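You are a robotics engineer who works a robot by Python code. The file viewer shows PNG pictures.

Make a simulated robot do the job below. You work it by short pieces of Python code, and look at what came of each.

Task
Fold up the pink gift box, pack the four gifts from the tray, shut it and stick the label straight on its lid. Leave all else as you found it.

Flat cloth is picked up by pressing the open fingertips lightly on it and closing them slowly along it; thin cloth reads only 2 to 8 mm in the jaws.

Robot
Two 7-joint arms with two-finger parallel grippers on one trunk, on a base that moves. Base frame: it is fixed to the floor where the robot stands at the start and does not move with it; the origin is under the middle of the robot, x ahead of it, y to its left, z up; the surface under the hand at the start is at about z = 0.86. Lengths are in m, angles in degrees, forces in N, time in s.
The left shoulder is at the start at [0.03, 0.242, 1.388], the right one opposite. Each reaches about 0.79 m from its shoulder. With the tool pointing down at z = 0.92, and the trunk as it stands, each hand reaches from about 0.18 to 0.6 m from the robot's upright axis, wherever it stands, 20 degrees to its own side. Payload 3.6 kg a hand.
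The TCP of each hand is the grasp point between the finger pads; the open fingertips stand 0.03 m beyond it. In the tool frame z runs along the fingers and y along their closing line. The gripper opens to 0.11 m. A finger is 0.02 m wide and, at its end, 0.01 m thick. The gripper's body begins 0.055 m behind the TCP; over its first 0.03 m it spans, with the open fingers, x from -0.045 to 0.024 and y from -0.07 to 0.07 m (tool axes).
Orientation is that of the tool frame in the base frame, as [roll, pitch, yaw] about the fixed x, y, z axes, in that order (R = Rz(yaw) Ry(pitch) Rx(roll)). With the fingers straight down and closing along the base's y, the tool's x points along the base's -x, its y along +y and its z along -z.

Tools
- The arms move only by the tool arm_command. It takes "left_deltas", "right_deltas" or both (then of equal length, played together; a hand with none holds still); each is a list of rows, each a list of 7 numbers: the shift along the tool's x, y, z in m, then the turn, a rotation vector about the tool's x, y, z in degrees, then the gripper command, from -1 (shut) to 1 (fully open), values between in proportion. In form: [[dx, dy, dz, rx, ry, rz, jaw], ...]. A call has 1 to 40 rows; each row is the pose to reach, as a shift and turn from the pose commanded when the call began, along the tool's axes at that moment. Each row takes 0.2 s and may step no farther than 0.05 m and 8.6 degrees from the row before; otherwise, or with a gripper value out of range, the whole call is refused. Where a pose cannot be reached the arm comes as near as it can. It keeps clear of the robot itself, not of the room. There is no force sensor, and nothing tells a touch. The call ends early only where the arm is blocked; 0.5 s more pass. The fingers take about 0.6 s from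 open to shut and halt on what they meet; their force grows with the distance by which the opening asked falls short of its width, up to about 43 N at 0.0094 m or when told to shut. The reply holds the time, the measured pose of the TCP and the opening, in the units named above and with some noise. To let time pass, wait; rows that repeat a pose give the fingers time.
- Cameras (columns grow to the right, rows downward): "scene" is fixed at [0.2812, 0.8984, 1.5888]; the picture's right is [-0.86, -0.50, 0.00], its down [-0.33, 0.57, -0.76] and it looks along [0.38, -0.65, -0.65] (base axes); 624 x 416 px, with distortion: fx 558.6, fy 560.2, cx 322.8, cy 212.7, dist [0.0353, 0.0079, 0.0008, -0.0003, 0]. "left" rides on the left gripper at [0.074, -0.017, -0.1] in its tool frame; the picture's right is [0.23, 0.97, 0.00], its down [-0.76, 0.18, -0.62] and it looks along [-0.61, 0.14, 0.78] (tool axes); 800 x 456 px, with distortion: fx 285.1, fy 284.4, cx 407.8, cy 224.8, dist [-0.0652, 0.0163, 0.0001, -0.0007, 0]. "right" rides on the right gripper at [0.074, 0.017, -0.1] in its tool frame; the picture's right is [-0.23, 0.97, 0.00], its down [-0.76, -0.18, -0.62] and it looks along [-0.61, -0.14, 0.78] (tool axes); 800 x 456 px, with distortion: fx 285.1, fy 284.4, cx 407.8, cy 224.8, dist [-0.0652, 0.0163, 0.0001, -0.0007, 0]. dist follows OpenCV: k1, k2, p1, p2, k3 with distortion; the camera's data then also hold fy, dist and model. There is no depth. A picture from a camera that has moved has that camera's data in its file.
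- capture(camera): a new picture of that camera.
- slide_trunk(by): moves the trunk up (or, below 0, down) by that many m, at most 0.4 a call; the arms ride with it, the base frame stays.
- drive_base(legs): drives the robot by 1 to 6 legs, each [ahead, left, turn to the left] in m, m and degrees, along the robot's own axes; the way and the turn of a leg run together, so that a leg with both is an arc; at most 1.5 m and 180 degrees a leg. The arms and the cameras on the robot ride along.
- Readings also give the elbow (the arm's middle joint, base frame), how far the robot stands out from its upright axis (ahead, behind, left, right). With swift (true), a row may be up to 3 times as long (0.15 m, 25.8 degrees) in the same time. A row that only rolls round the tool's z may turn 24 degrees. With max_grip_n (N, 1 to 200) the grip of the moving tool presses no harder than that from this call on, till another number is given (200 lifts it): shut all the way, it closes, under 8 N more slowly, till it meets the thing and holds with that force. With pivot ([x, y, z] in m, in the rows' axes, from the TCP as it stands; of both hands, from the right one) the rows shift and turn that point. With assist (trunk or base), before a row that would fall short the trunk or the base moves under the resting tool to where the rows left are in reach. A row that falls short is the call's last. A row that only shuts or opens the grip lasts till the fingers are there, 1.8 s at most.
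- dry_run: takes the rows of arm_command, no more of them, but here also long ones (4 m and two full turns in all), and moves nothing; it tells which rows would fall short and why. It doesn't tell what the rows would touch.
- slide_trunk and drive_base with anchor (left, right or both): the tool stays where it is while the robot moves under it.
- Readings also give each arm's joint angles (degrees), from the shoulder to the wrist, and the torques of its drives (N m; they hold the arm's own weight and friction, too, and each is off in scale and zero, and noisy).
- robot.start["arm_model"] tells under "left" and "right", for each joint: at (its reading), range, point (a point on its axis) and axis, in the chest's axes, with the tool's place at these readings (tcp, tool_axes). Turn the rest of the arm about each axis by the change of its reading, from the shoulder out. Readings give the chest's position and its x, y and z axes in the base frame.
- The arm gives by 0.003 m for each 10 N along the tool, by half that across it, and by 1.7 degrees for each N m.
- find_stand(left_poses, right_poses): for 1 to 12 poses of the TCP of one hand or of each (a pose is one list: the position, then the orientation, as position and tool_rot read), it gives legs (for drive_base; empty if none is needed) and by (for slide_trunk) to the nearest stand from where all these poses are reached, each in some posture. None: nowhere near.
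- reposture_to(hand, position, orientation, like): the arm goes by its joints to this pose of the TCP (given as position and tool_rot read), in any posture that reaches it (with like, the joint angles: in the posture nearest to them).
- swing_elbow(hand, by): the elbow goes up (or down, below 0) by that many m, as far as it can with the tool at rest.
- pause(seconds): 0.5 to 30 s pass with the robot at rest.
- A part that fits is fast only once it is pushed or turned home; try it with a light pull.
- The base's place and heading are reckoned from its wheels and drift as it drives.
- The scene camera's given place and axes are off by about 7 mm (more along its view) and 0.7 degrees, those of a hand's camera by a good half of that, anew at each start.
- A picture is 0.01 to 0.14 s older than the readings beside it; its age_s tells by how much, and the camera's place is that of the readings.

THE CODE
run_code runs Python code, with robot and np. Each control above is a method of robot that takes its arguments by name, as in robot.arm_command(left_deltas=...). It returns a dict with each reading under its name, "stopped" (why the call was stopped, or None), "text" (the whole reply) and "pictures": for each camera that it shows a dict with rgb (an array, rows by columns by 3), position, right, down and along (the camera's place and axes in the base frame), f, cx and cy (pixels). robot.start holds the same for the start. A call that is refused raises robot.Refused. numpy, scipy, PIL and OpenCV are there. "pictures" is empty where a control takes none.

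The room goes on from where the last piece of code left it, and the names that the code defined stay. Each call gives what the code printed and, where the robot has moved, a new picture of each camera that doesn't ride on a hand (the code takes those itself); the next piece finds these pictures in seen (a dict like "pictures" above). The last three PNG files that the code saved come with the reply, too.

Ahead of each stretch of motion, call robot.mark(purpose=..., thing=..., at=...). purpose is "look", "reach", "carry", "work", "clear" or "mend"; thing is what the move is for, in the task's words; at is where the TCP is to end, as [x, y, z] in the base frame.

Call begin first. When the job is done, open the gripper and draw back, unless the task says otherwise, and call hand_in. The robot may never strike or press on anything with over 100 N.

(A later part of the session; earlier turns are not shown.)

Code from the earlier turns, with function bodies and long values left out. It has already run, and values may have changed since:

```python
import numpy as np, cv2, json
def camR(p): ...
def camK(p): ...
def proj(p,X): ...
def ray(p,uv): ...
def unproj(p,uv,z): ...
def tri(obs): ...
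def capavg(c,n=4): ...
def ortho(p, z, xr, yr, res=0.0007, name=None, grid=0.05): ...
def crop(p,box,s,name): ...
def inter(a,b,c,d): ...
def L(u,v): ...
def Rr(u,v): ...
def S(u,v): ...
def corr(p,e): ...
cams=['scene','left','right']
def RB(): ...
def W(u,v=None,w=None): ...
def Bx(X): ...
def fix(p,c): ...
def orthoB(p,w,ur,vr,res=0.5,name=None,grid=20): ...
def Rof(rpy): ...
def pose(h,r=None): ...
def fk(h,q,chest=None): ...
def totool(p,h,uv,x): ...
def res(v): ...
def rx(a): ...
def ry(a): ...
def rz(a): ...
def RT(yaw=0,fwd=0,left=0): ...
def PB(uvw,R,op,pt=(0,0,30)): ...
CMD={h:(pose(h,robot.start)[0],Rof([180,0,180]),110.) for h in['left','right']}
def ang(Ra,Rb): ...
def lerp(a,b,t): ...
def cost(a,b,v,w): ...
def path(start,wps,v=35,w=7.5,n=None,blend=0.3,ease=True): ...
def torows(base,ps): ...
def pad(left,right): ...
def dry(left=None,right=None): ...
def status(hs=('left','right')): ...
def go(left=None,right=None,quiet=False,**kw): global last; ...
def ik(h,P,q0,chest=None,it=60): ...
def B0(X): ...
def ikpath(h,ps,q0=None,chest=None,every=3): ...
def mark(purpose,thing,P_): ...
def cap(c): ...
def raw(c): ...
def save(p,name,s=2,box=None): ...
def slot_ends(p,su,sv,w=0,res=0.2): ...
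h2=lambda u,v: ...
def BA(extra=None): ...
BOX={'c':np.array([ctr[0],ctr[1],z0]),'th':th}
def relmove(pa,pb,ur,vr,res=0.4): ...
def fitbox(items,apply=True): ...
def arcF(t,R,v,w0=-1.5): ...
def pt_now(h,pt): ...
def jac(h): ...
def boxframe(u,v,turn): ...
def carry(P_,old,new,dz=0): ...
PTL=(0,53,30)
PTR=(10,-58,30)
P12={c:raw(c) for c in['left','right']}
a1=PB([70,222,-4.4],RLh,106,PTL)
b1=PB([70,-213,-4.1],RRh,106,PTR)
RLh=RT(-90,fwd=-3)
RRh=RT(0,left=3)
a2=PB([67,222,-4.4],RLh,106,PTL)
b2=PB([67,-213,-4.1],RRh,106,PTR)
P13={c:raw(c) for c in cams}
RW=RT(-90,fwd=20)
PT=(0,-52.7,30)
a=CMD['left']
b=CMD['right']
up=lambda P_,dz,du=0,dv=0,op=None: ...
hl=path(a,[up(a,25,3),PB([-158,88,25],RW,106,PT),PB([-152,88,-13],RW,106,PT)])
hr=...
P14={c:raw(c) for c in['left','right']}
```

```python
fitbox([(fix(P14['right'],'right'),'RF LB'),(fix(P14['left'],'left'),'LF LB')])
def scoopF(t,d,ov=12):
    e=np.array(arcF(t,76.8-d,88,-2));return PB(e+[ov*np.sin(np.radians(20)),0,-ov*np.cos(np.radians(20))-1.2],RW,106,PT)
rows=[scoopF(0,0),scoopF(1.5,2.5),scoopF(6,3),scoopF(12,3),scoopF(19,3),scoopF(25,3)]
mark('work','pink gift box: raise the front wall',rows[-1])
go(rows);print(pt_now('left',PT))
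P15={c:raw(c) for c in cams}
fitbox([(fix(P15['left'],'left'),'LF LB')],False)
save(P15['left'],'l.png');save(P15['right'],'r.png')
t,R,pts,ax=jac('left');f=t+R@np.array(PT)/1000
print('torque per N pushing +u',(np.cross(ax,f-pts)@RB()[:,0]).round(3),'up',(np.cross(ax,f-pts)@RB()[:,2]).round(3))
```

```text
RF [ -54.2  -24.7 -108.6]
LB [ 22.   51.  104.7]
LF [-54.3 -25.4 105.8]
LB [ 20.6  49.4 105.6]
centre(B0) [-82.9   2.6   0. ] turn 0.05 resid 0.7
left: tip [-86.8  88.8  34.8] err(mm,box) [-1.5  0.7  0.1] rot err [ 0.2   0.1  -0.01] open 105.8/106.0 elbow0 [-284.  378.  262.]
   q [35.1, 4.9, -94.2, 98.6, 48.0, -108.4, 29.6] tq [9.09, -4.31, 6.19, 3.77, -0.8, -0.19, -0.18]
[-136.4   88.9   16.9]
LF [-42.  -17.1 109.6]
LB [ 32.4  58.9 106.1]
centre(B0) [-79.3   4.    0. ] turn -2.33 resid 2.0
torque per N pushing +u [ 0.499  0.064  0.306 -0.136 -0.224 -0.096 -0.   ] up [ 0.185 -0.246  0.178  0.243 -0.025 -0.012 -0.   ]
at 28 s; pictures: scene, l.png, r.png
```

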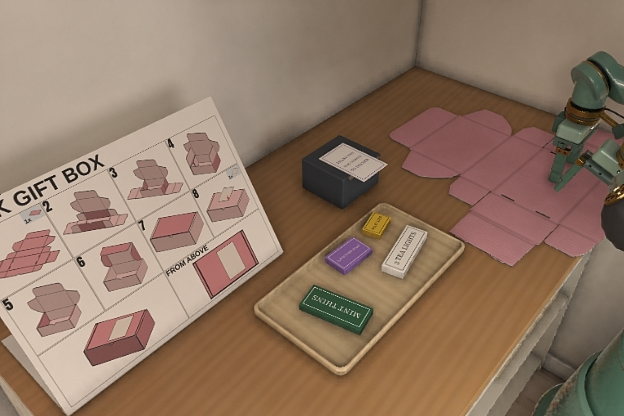

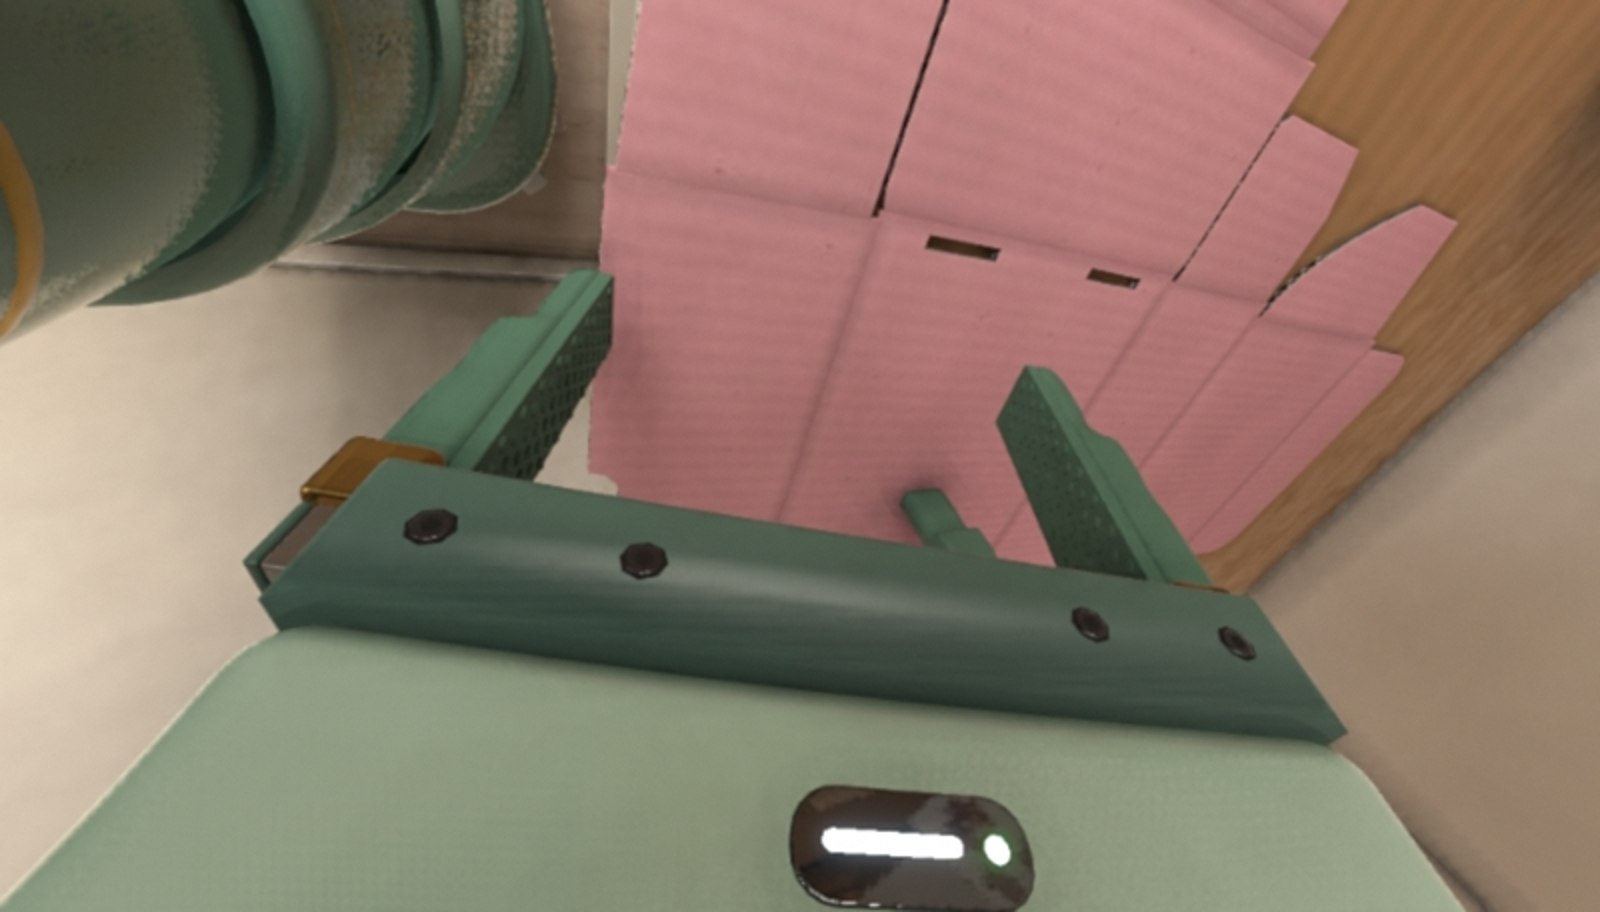

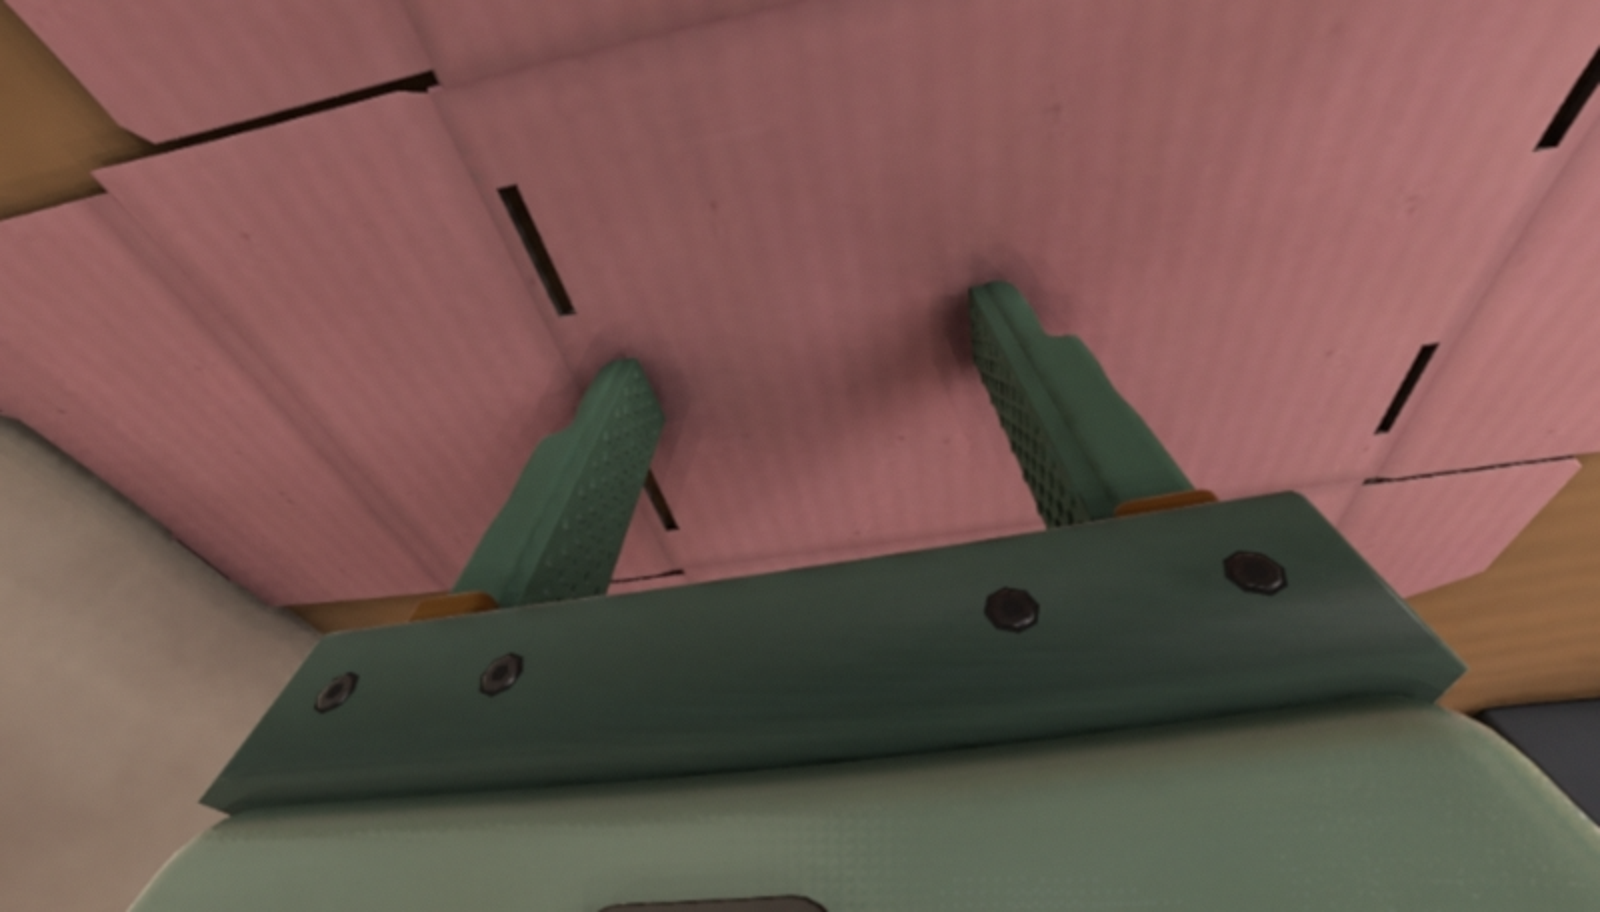

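```python
BOX.update(boxframe(-78.5,3,-2.3))
fitbox([(fix(P15['right'],'right'),'RF LB')],False)
fitbox([(fix(P15['left'],'left'),'LF LB')],False)
fitbox([(fix(P15['right'],'right'),'RF LB'),(fix(P15['left'],'left'),'LF LB')])
def onplane(p,uv,axis,val):
    o=Bx(p['position']);d=ray(p,uv)@RB();return (o+d*((val-o[axis])/d[:,axis])[:,None]).round(1)
pl=fix(P15['left'],'left')
print(onplane(pl,[h2(607,166)],1,111),onplane(fix(P14['left'],'left'),[h2(636,248)],1,111))
for t in(0,5,10,15,20):print(t,(proj(pl,W(arcF(t,76.8,111,0)))*2+1).round(0),(proj(pl,W(arcF(t,76.8,11,0)))*2+1).round(0))
print(pt_now('left',PT),pt_now('left',(0,52.7,30)))
save(P15['scene'],'s.png',7,(480,130,624,270));save(P15['left'],'l.png',6,(230,60,480,260))
```

```text
RF [ -50.7  -21.1 -107.7]
LB [ 26.7  55.8 105.5]
centre(B0) [-75.9   1.8   0. ] turn -2.72 resid 0.5
LF [-50.9 -21.8 107.7]
LB [ 23.7  52.6 107.3]
centre(B0) [-78.1   3.9   0. ] turn -2.6 resid 0.5
RF [ -50.7  -21.1 -107.7]
LB [ 26.7  55.8 105.5]
LF [-50.9 -21.8 107.7]
LB [ 23.7  52.6 107.3]
centre(B0) [-76.7   2.8   0. ] turn -2.32 resid 1.5
[[-147.4  111.    -6.3]] [[-161.1  111.    14.8]]
0 [603. 172.] [587. 479.]
5 [606. 181.] [589. 492.]
10 [612. 191.] [594. 506.]
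15 [622. 201.] [600. 521.]
20 [634. 213.] [608. 535.]
[-146.1   82.6   16.9] [-47.   86.5  52.7]
at 28 s; pictures: s.png, l.png
```

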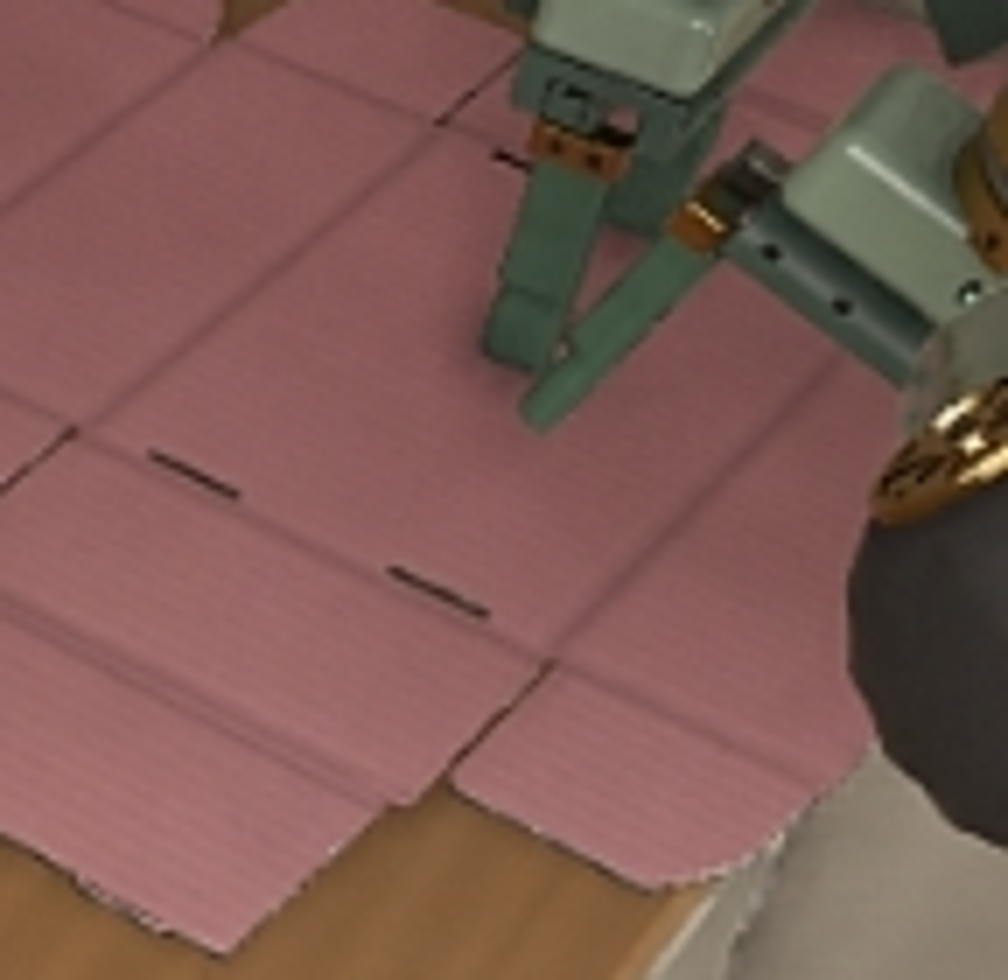

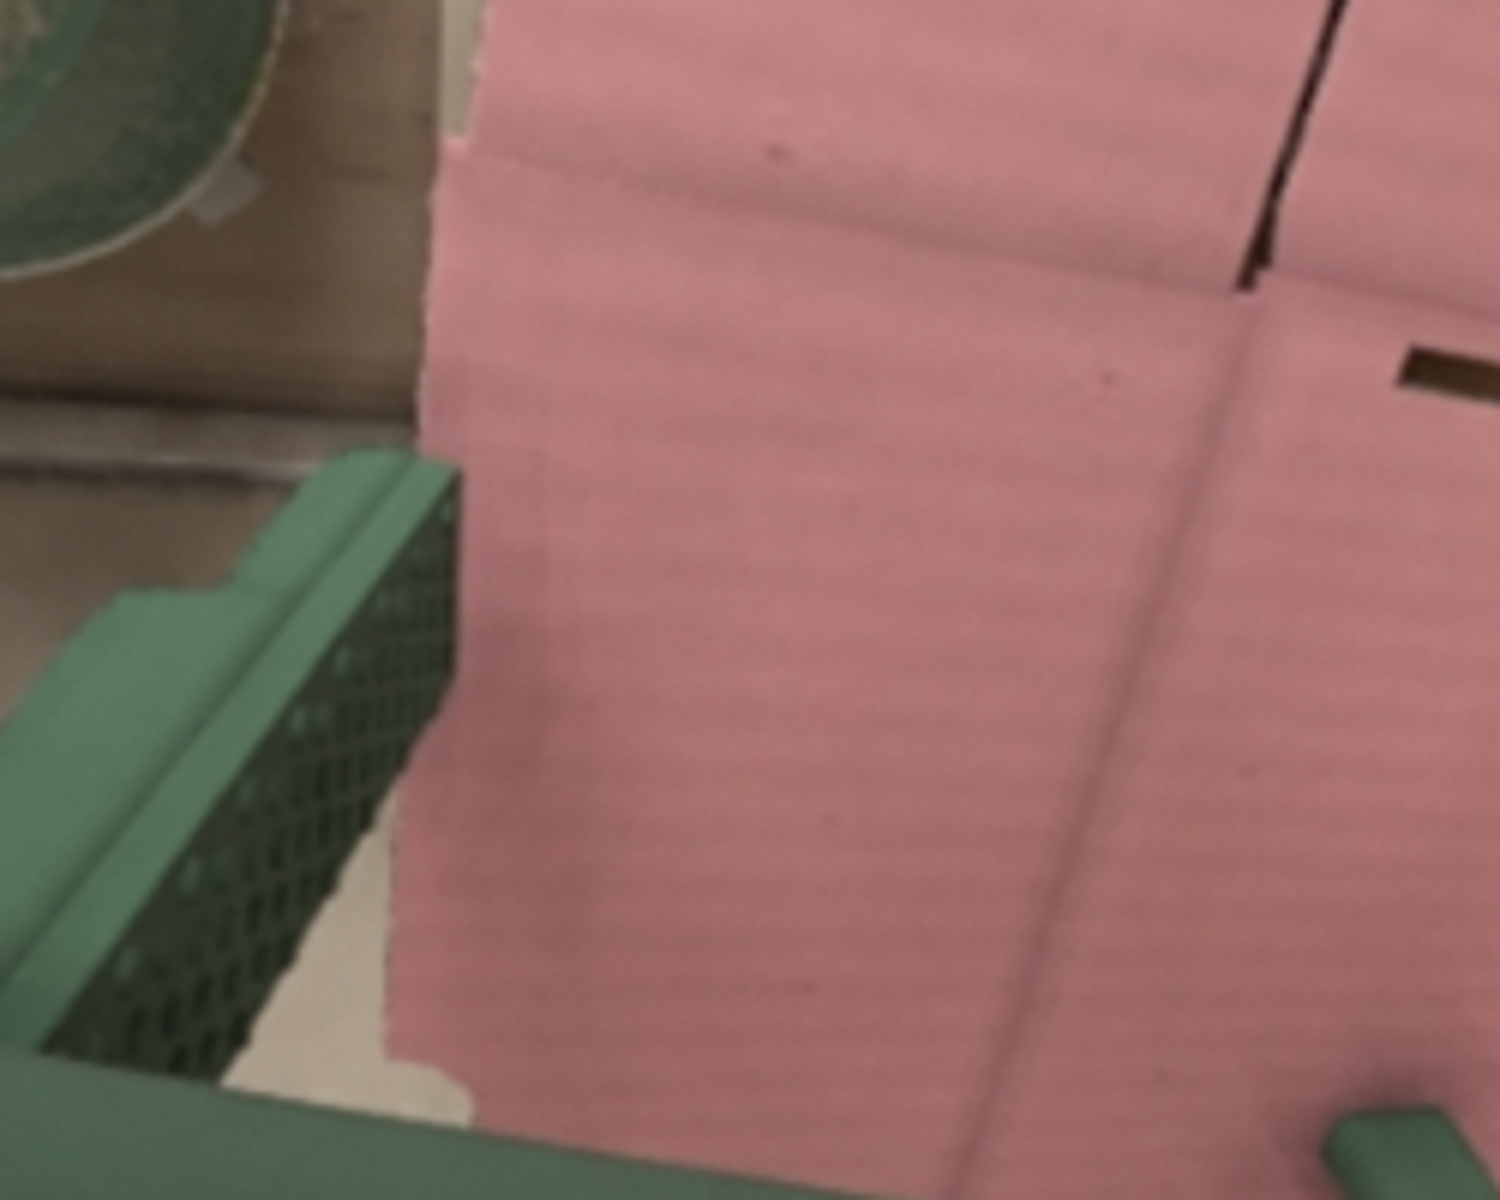

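```python
last=robot.pause(seconds=0.5);status()
P16={c:raw(c) for c in cams}
save(P16['left'],'l.png');save(P16['scene'],'s.png',6,(440,40,624,280))
for h in['left','right']:
    t,R,pts,ax=jac(h);f=t+R@[0,0,0.03]
    print(h,'per N +u',(np.cross(ax,f-pts)@RB()[:,0]).round(3),'+v',(np.cross(ax,f-pts)@RB()[:,1]).round(3),'up',(np.cross(ax,f-pts)@RB()[:,2]).round(3))
```

```text
left: tip [-94.8  83.8  35.9] err(mm,box) [ 0.2 -0.1  1.2] rot err [0.1  0.   0.19] open 105.4/106.0 elbow0 [-282.  377.  260.]
   q [35.2, 4.8, -94.1, 98.5, 47.9, -108.3, 29.6] tq [6.6, -2.96, 4.52, 3.86, -0.24, -0.13, -0.21]
right: tip [ -0.3 -54.    0.8] err(mm,box) [1.7 0.  5.3] rot err [ 0.01 -0.3  -0.21] open 79.5/80.0 elbow0 [-367. -105.  212.]
   q [-2.8, -4.3, -0.4, 101.6, 134.9, 119.7, 149.6] tq [2.11, -0.29, -0.06, 3.1, -0.11, 0.12, -0.11]
left per N +u [ 0.476  0.045  0.303 -0.127 -0.205 -0.081 -0.   ] +v [ 0.109  0.561 -0.008 -0.258 -0.028 -0.169 -0.   ] up [ 0.235 -0.254  0.188  0.247 -0.075 -0.033 -0.   ]
right per N +u [ 0.512  0.11   0.059  0.211 -0.047 -0.168  0.   ] +v [ 0.117 -0.489 -0.329  0.026  0.213  0.09   0.   ] up [ 0.296 -0.023 -0.024  0.29  -0.    -0.001  0.   ]
at 28 s; pictures: scene, l.png, s.png
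```

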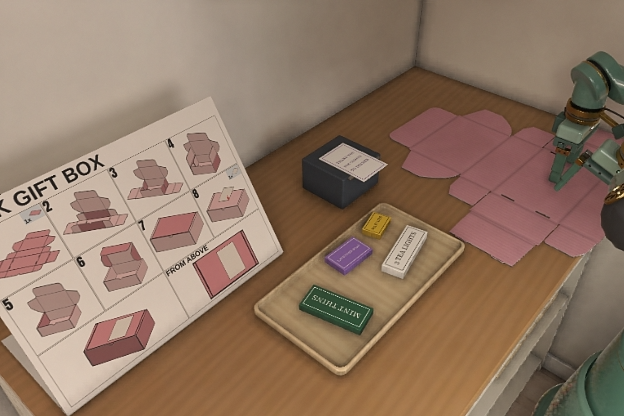

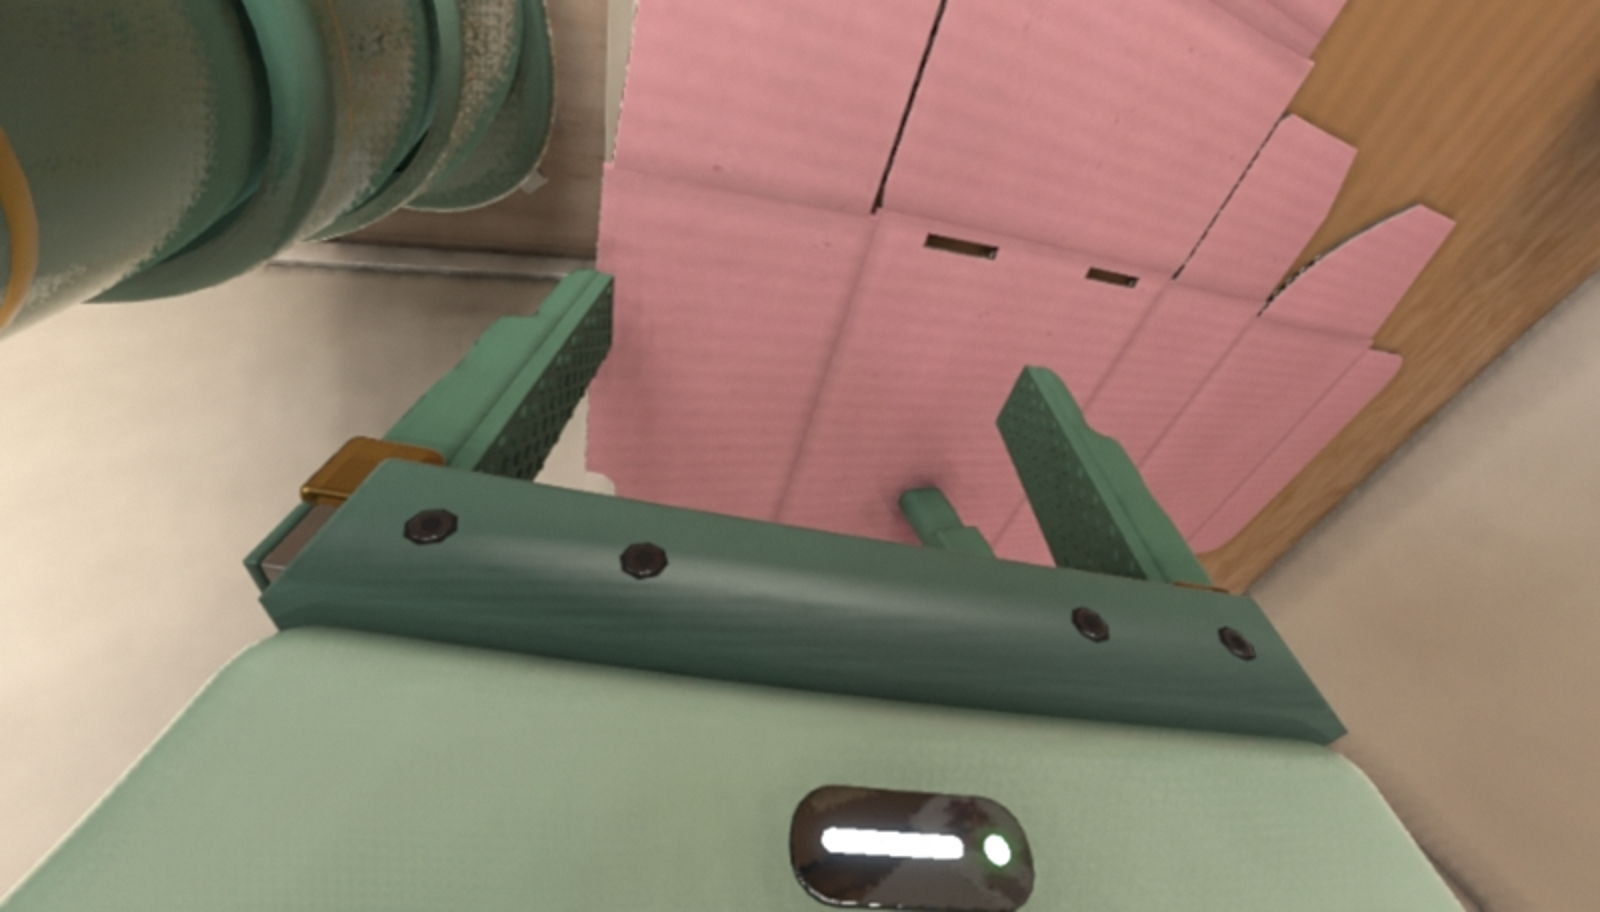

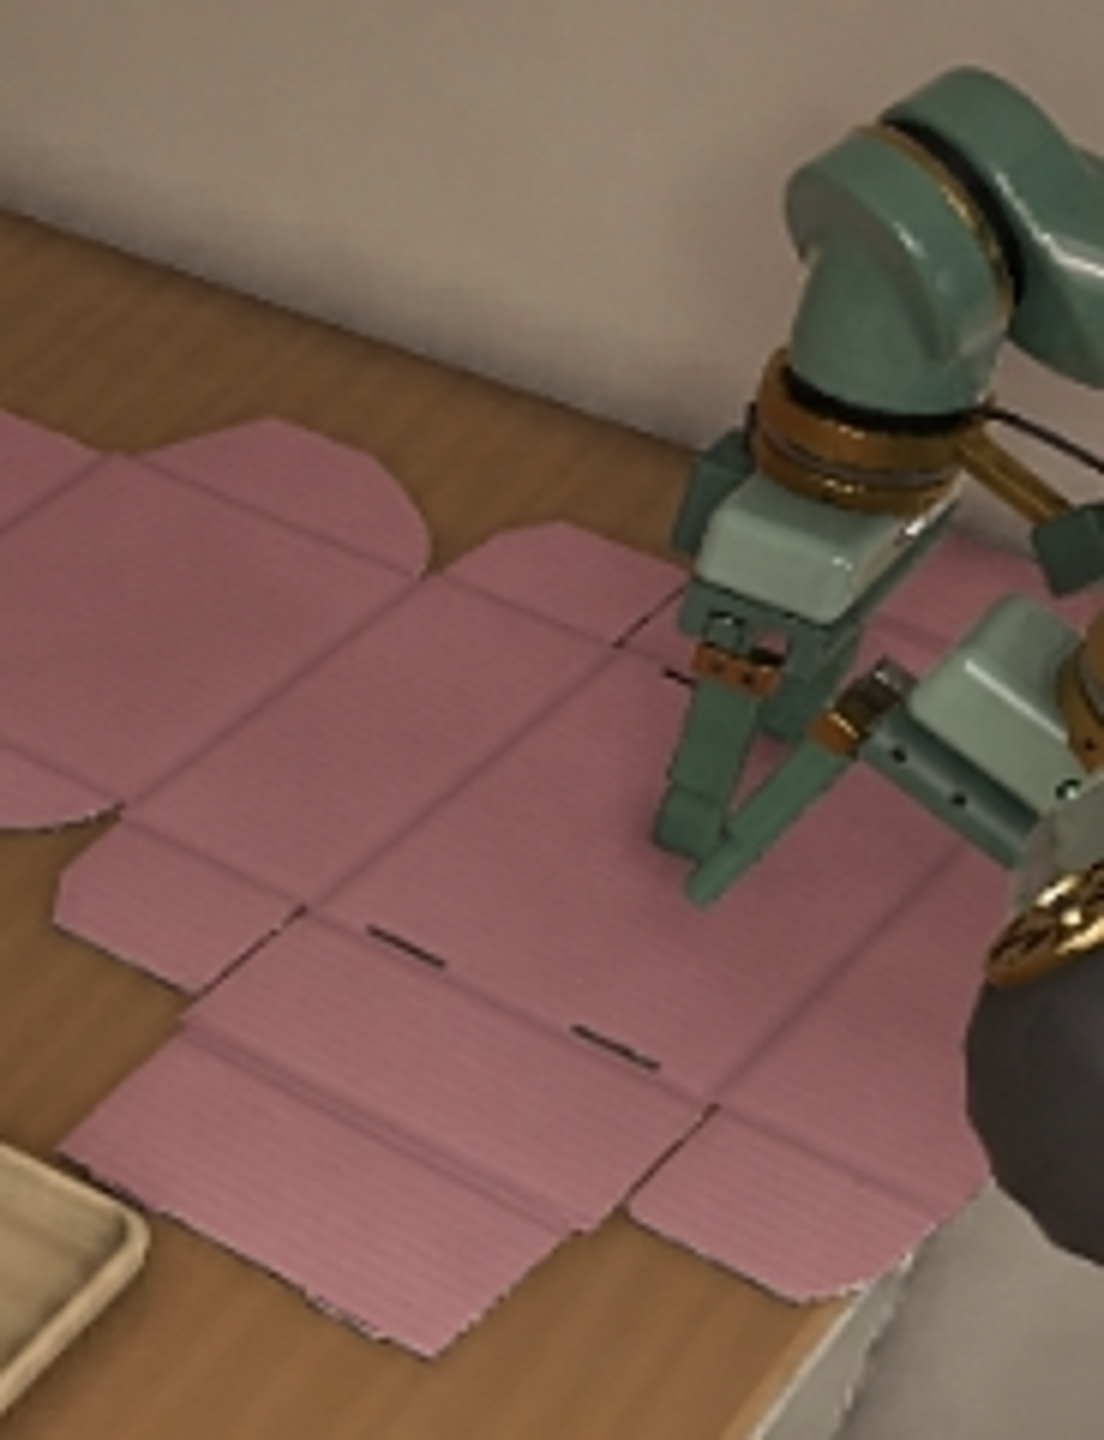

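```python
fitbox([(fix(P16['right'],'right'),'RF LB'),(fix(P16['left'],'left'),'LF LB'),(fix(P16['scene'],'scene'),'LF LB')])
VG=-85
def holdF(t,rtip,op,v=VG,yaw=90):
    "fingers along the front wall at angle t, tips at radius rtip"
    R=RT(yaw,fwd=90-t);tt=np.radians(t)
    return PB([-72-rtip*np.cos(tt)-1.0*np.sin(tt),v,rtip*np.sin(tt)-1.0*np.cos(tt)],R,op)
b=CMD['right']
hr=path(b,[up(b,25),PB([-150,-80,60],RT(55,fwd=50),60),holdF(0,95,36),holdF(0,84,36)])
a=CMD['left']
hl=path(a,[up(a,30),PB([-20,215,120],RT(-60,fwd=20,left=-25),40)],n=12)
print(len(hr),dry(hl,hr));q=ikpath('right',hr);ikpath('left',hl)
fold=[holdF(t,62,0) for t in np.linspace(0,128,17)]
ikpath('right',fold,q)
print(dry([hl[-1]]*22,hr[4::4]+[hr[-1]]+fold)[:600])
```

```text
RF [ -52.5  -22.8 -107.6]
LB [ 24.9  54.  105.7]
LF [-53.  -24.1 107.8]
LB [ 21.4  50.3 107.4]
LF [-51.  -21.6 108.8]
LB [ 24.5  52.8 108.1]
centre(B0) [-76.6   3.5   0. ] turn -2.42 resid 2.1
19 right hand would fall short: row 12, 13, 14, 15, 16, 17, 18, 19 (row 12: the arm would meet the robot's body; short by 0.009 m and 6.0 degrees; another posture of the arm reaches the last pose; with assist the robot looks for a place from which the rows are in reach)
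right 2 [-14.  -3.  -7. 116. 132. 114. 148.] 0.0 elb [-424. -121.  217.] wr [-147.  -41.  243.]
right 5 [-32.   0. -14. 126. 131.  87. 154.] 0.0 elb [-513. -151.  249.] wr [-247.  -37.  236.]
right 8 [-49.   4. -18. 127. 122.  55. 167.] 0.0 elb [-583. -180.  304.] wr [-341.  -47.  216.]
right 11 [-61. -23.   2. 117. 164.  -4. 124.] 9.9 elb [-625.  -54.  365.] wr [-412.  -64.  169.]
right 12 [-59. -23.   5. 111. 164. -16. 125.] 18.8 elb [-621.  -54.  358.] wr [-427.  -69.  145.]
right 13 [-56. -23.   9. 104. 164. -28. 126.] 32.7 elb [-613.  -55.  345.] wr [-436.  -79.  117.]
right 14 [-52. -23.  14.  96. 164. -41. 126.] 46.2 elb [-600.  -55.  330.] wr [-444.  -90.   89.]
right 15 [-47. -23.  19.  88. 164. -53. 126.] 57.6 elb [-584.  -54.  312.] wr [-449. -103.   60.]
right 16 [-41. -23.  27.  78. 164. -67. 127.] 65.2 elb [-561.  -53.  291.] wr [-453. -116.   30.]
right 17 [-33. -23.  38.  67. 164. -84. 129.] 65.7 elb [-529.  -52.  268.] wr [-454. -127.   -1.]
right 18 [-31. -23.  39.  65. 164. -85. 129.] 61.8 elb [-521.  -51.  264.] wr [-446. -125.   -6.]
left 2 [  37.   10.  -89.  107.   53. -110.   31.] 0.0 elb [-284.  407.  269.] wr [-229.  122.  279.]
left 5 [ 38.  21. -82. 114.  54. -97.  29.] 0.0 elb [-293.  464.  284.] wr [-201.  190.  294.]
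left 8 [ 38.  31. -75. 116.  57. -83.  25.] 0.0 elb [-311.  513.  301.] wr [-176.  257.  303.]
left 11 [ 37.  38. -70. 116.  62. -72.  21.] 0.0 elb [-328.  544.  317.] wr [-159.  310.  307.]
right 0 [-30. -23.  37.  67. 164. -80. 127.] 54.4 elb [-516.  -49.  261.] wr [-425. -118.   -5.]
right 1 [-40. -23.  23.  82. 164. -59. 119.] 41.2 elb [-558.  -51.  290.] wr [-426. -102.   37.]
right 2 [-47. -23.  14.  93. 164. -40. 112.] 21.3 elb [-585.  -52.  313.] wr [-421.  -84.   76.]
right 3 [-52. -23.   8. 104. 164. -22. 105.] 2.5 elb [-600.  -52.  331.] wr [-410.  -70.  114.]
right 5 [-55. -20.   1. 120. 164.  14.  88.] 0.0 elb [-611.  -67.  339.] wr [-369.  -69.  180.]
right 8 [-42. -23.   4. 133. 149.  72.  64.] 0.0 elb [-561.  -43.  295.] wr [-276.  -73.  253.]
right 11 [-16. -23.  12. 127. 117. 128.  35.] 0.0 elb [-444.  -25.  240.] wr [-163.  -78.  282.]
right 14 [ 10. -23.  27. 103.  71. 164.  -5.] 29.9 elb [-320.   -9.  239.] wr [-45. -96. 259.]
right 15 [ 20. -23.  38.  92.  60. 164. -10.] 49.1 elb [-274.   -4.  252.] wr [  -6. -113.  243.]
right 16 [ 29. -23.  47.  80.  52. 164. -10.] 38.1 elb [-235.   -0.  271.] wr [  27. -113.  222.]
right hand would fall short: row 3, 4, 5, 6, 7, 8, 9, 10 (row 3: the arm would meet the robot's body; short by 0.025 m and 15.0 degrees; another posture of the arm reaches the last pose; with assist the robot looks for a place from which the rows are in reach)
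at 28 s; pictures: scene
```

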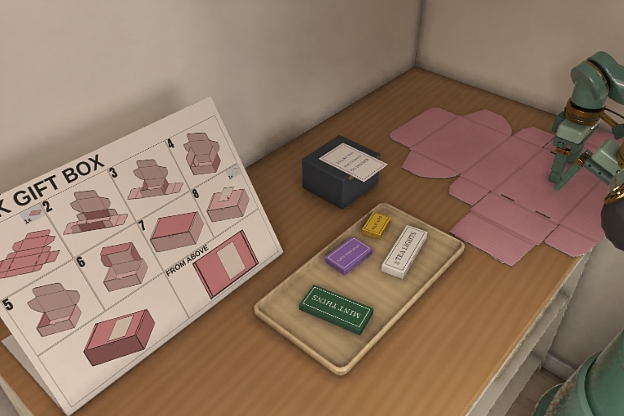

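```python
RW=RT(-90,fwd=25);VW=82
def tipF(u,w,R=None): return PB([u,VW,w-2.5],RW if R is None else R,106,PT)
b=CMD['right'];b1=up(b,-4.5)
hl=[tipF(-156,14,RT(-90,fwd=22.5)),tipF(-158,-2),tipF(-150,-17),tipF(-141,-22)]
hl2=[tipF(*x) for x in[(-137.5,-20),(-136,-14),(-134.5,-5),(-130,5),(-124,16)]]
print(dry(hl+hl2,[b1]))
mark('mend','pink gift box: hold the base, under the front wall',hl[-1])
go(hl,[lerp(b,b1,0.5),b1])
print(pt_now('left',PT))
mark('work','pink gift box: raise the front wall',hl2[-1])
go(hl2+[hl2[-1]])
print(pt_now('left',PT))
P17={c:raw(c) for c in cams}
save(P17['left'],'l.png');save(P17['right'],'r.png')
fitbox([(fix(P17['right'],'right'),'RF LB')],False)
```

```text
every row is in reach
left: tip [-93.6  82.1  -0.4] err(mm,box) [-0.2  0.1  1.8] rot err [-0.   0.2  0.1] open 105.4/106.0 elbow0 [-291.  371.  259.]
   q [34.9, 4.6, -100.2, 92.4, 36.6, -97.1, 27.6] tq [7.46, -2.92, 4.54, 3.73, -0.36, -0.09, -0.22]
right: tip [ -0.2 -54.6   0.7] err(mm,box) [1.7 0.  9.7] rot err [ 0.02 -0.5  -0.21] open 79.5/80.0 elbow0 [-366. -110.  212.]
   q [-2.7, -3.1, -1.4, 101.4, 136.1, 119.5, 151.0] tq [-0.4, -0.37, 0.08, -0.66, 0.25, 0.0, -0.11]
[-141.4   82.1  -22.5]
left: tip [-80.   82.8  36.5] err(mm,box) [-3.4  0.8  0.8] rot err [ 0.1  0.6 -0.3] open 106.3/106.0 elbow0 [-278.  378.  267.]
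   q [36.5, 5.3, -95.8, 97.8, 42.7, -103.9, 26.6] tq [11.11, -3.54, 7.44, 3.61, -1.84, -0.46, -0.08]
[-127.9   83.1   14.7]
RF [ -53.2  -23.7 -106.8]
LB [ 26.5  55.2 104.1]
centre(B0) [-75.4   2.1   0. ] turn -3.53 resid 0.7
at 31 s; pictures: scene, l.png, r.png
```

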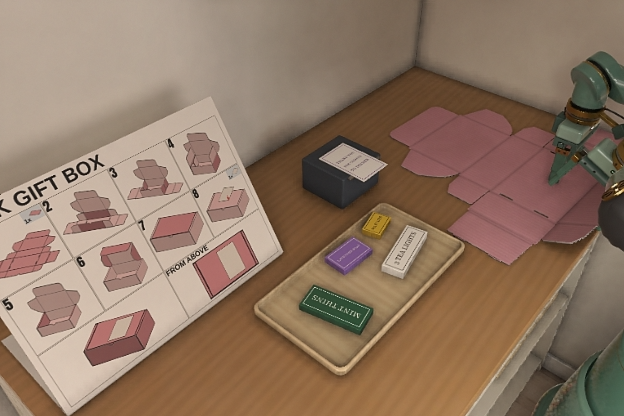

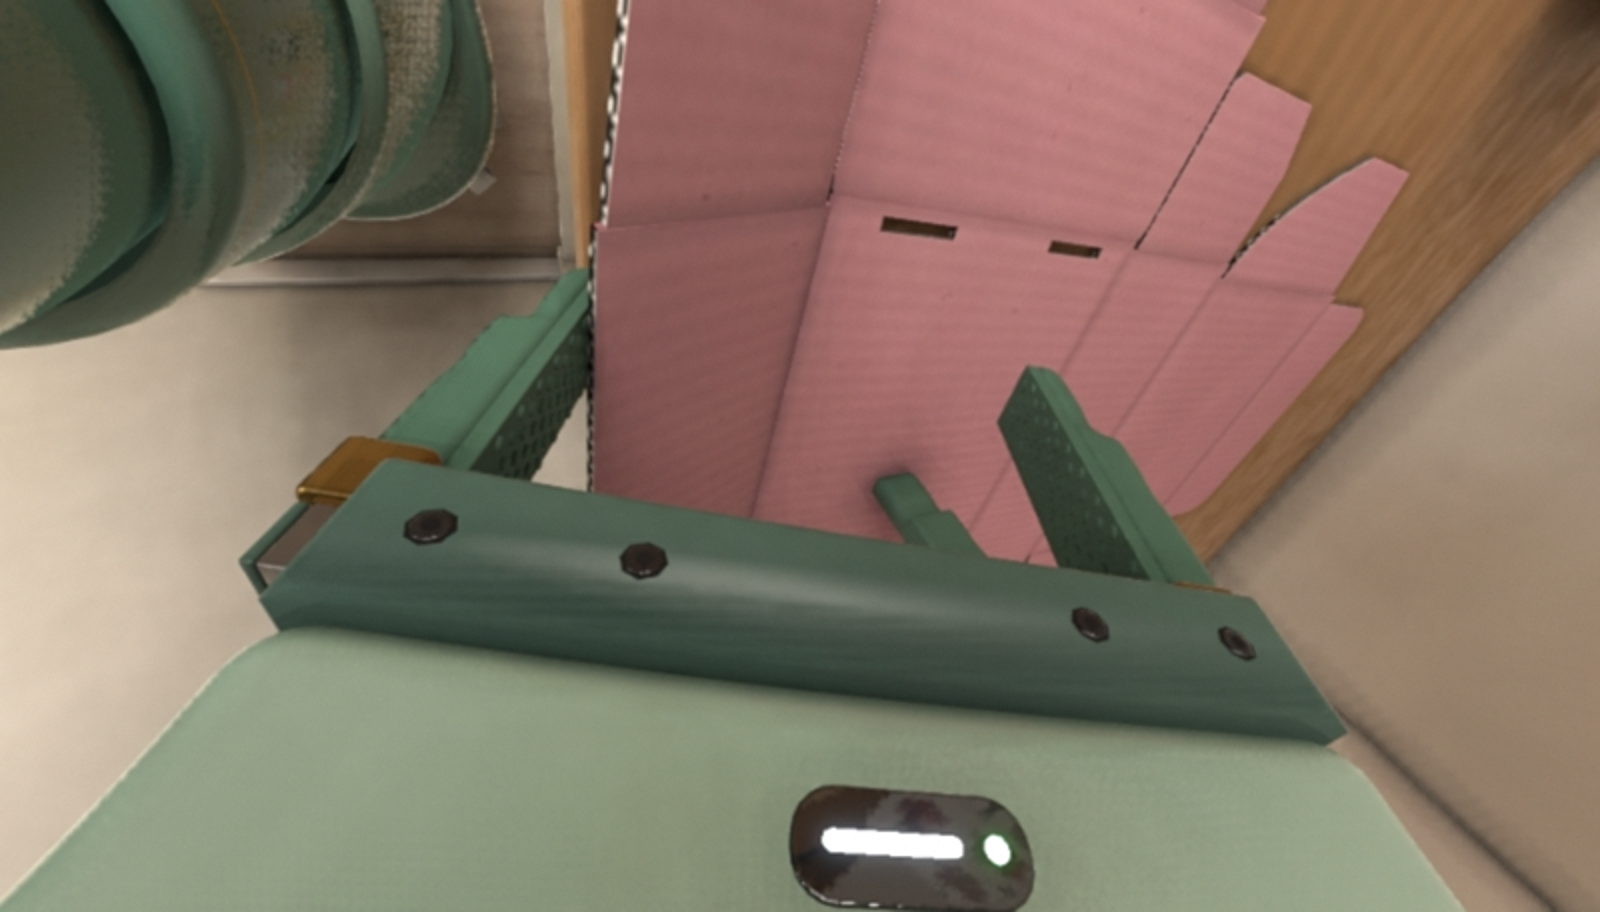

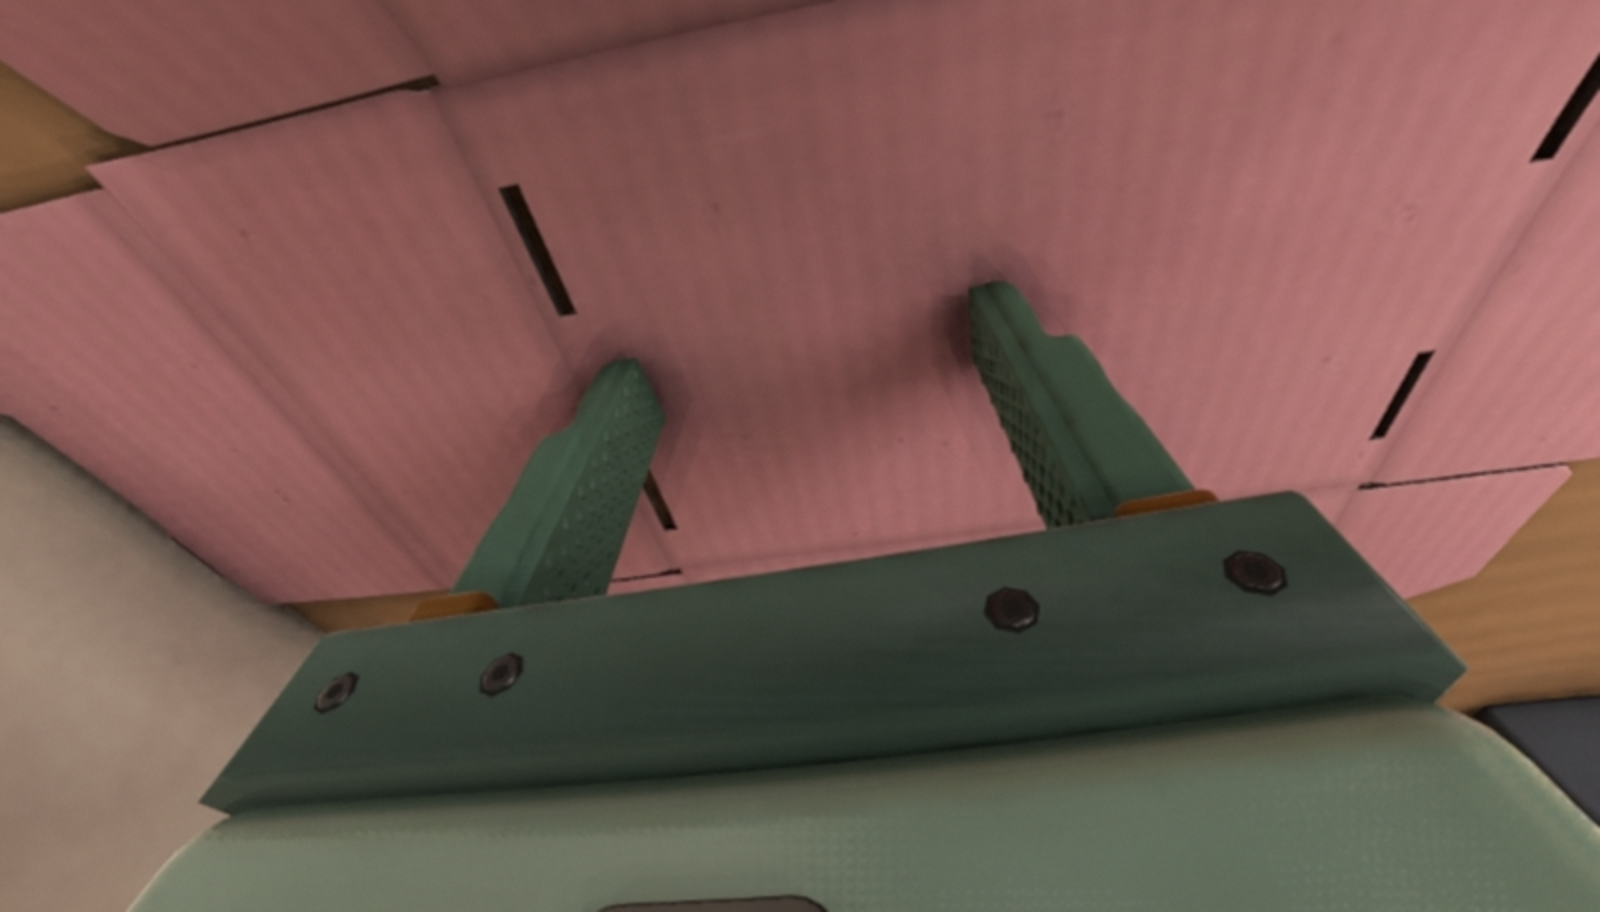

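```python
fitbox([(fix(P17['right'],'right'),'RF LB'),(fix(P17['left'],'left'),'LF LB')])
pl=fix(P17['left'],'left')
for t in(15,20,25,30):print(t,(proj(pl,W(arcF(t,76.8,111,0)))*2+1).round(0))
print(pt_now('left',PT))
RW=RT(-90,fwd=25);VW=80
pts_=[(-124,24),(-115,35.5),(-105,46),(-94,54.5)]+[(-72-62*np.cos(np.radians(f))+4,62*np.sin(np.radians(f))) for f in(78,90,101,111,118)]
rows=[tipF(u,w+1) for u,w in pts_]
print(dry(rows))
mark('work','pink gift box: fold the front wall past upright',rows[-1])
go(rows+[rows[-1]]);print(pt_now('left',PT))
P18={c:raw(c) for c in cams}
save(P18['left'],'l.png');save(P18['right'],'r.png');save(P18['scene'],'s.png',6,(440,60,624,280))
fitbox([(fix(P18['right'],'right'),'RF LB')],False)
```

```text
RF [ -53.2  -23.7 -106.8]
LB [ 26.5  55.2 104.1]
LF [-47.7 -18.7 106.8]
LB [ 27.1  55.9 105.4]
centre(B0) [-75.1   2.6   0. ] turn -3.64 resid 0.9
15 [544. 194.]
20 [558. 206.]
25 [576. 218.]
30 [597. 231.]
[-131.2   81.2   14.7]
every row is in reach
left: tip [ 7.1 79.2 75.7] err(mm,box) [-1.5 -0.8  0.3] rot err [-0.    0.4   0.03] open 105.8/106.0 elbow0 [-238.  362.  302.]
   q [45.4, 0.9, -88.6, 88.9, 50.7, -99.4, 15.5] tq [11.46, -2.49, 6.37, 2.84, -1.15, -0.21, -0.12]
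[-40.8  79.2  53.8]
RF [ -42.4  -17.1 -105.6]
LB [ 22.8  51.7 106. ]
centre(B0) [-71.3   2.5   0. ] turn -1.78 resid 3.1
at 33 s; pictures: scene, l.png, r.png, s.png
```

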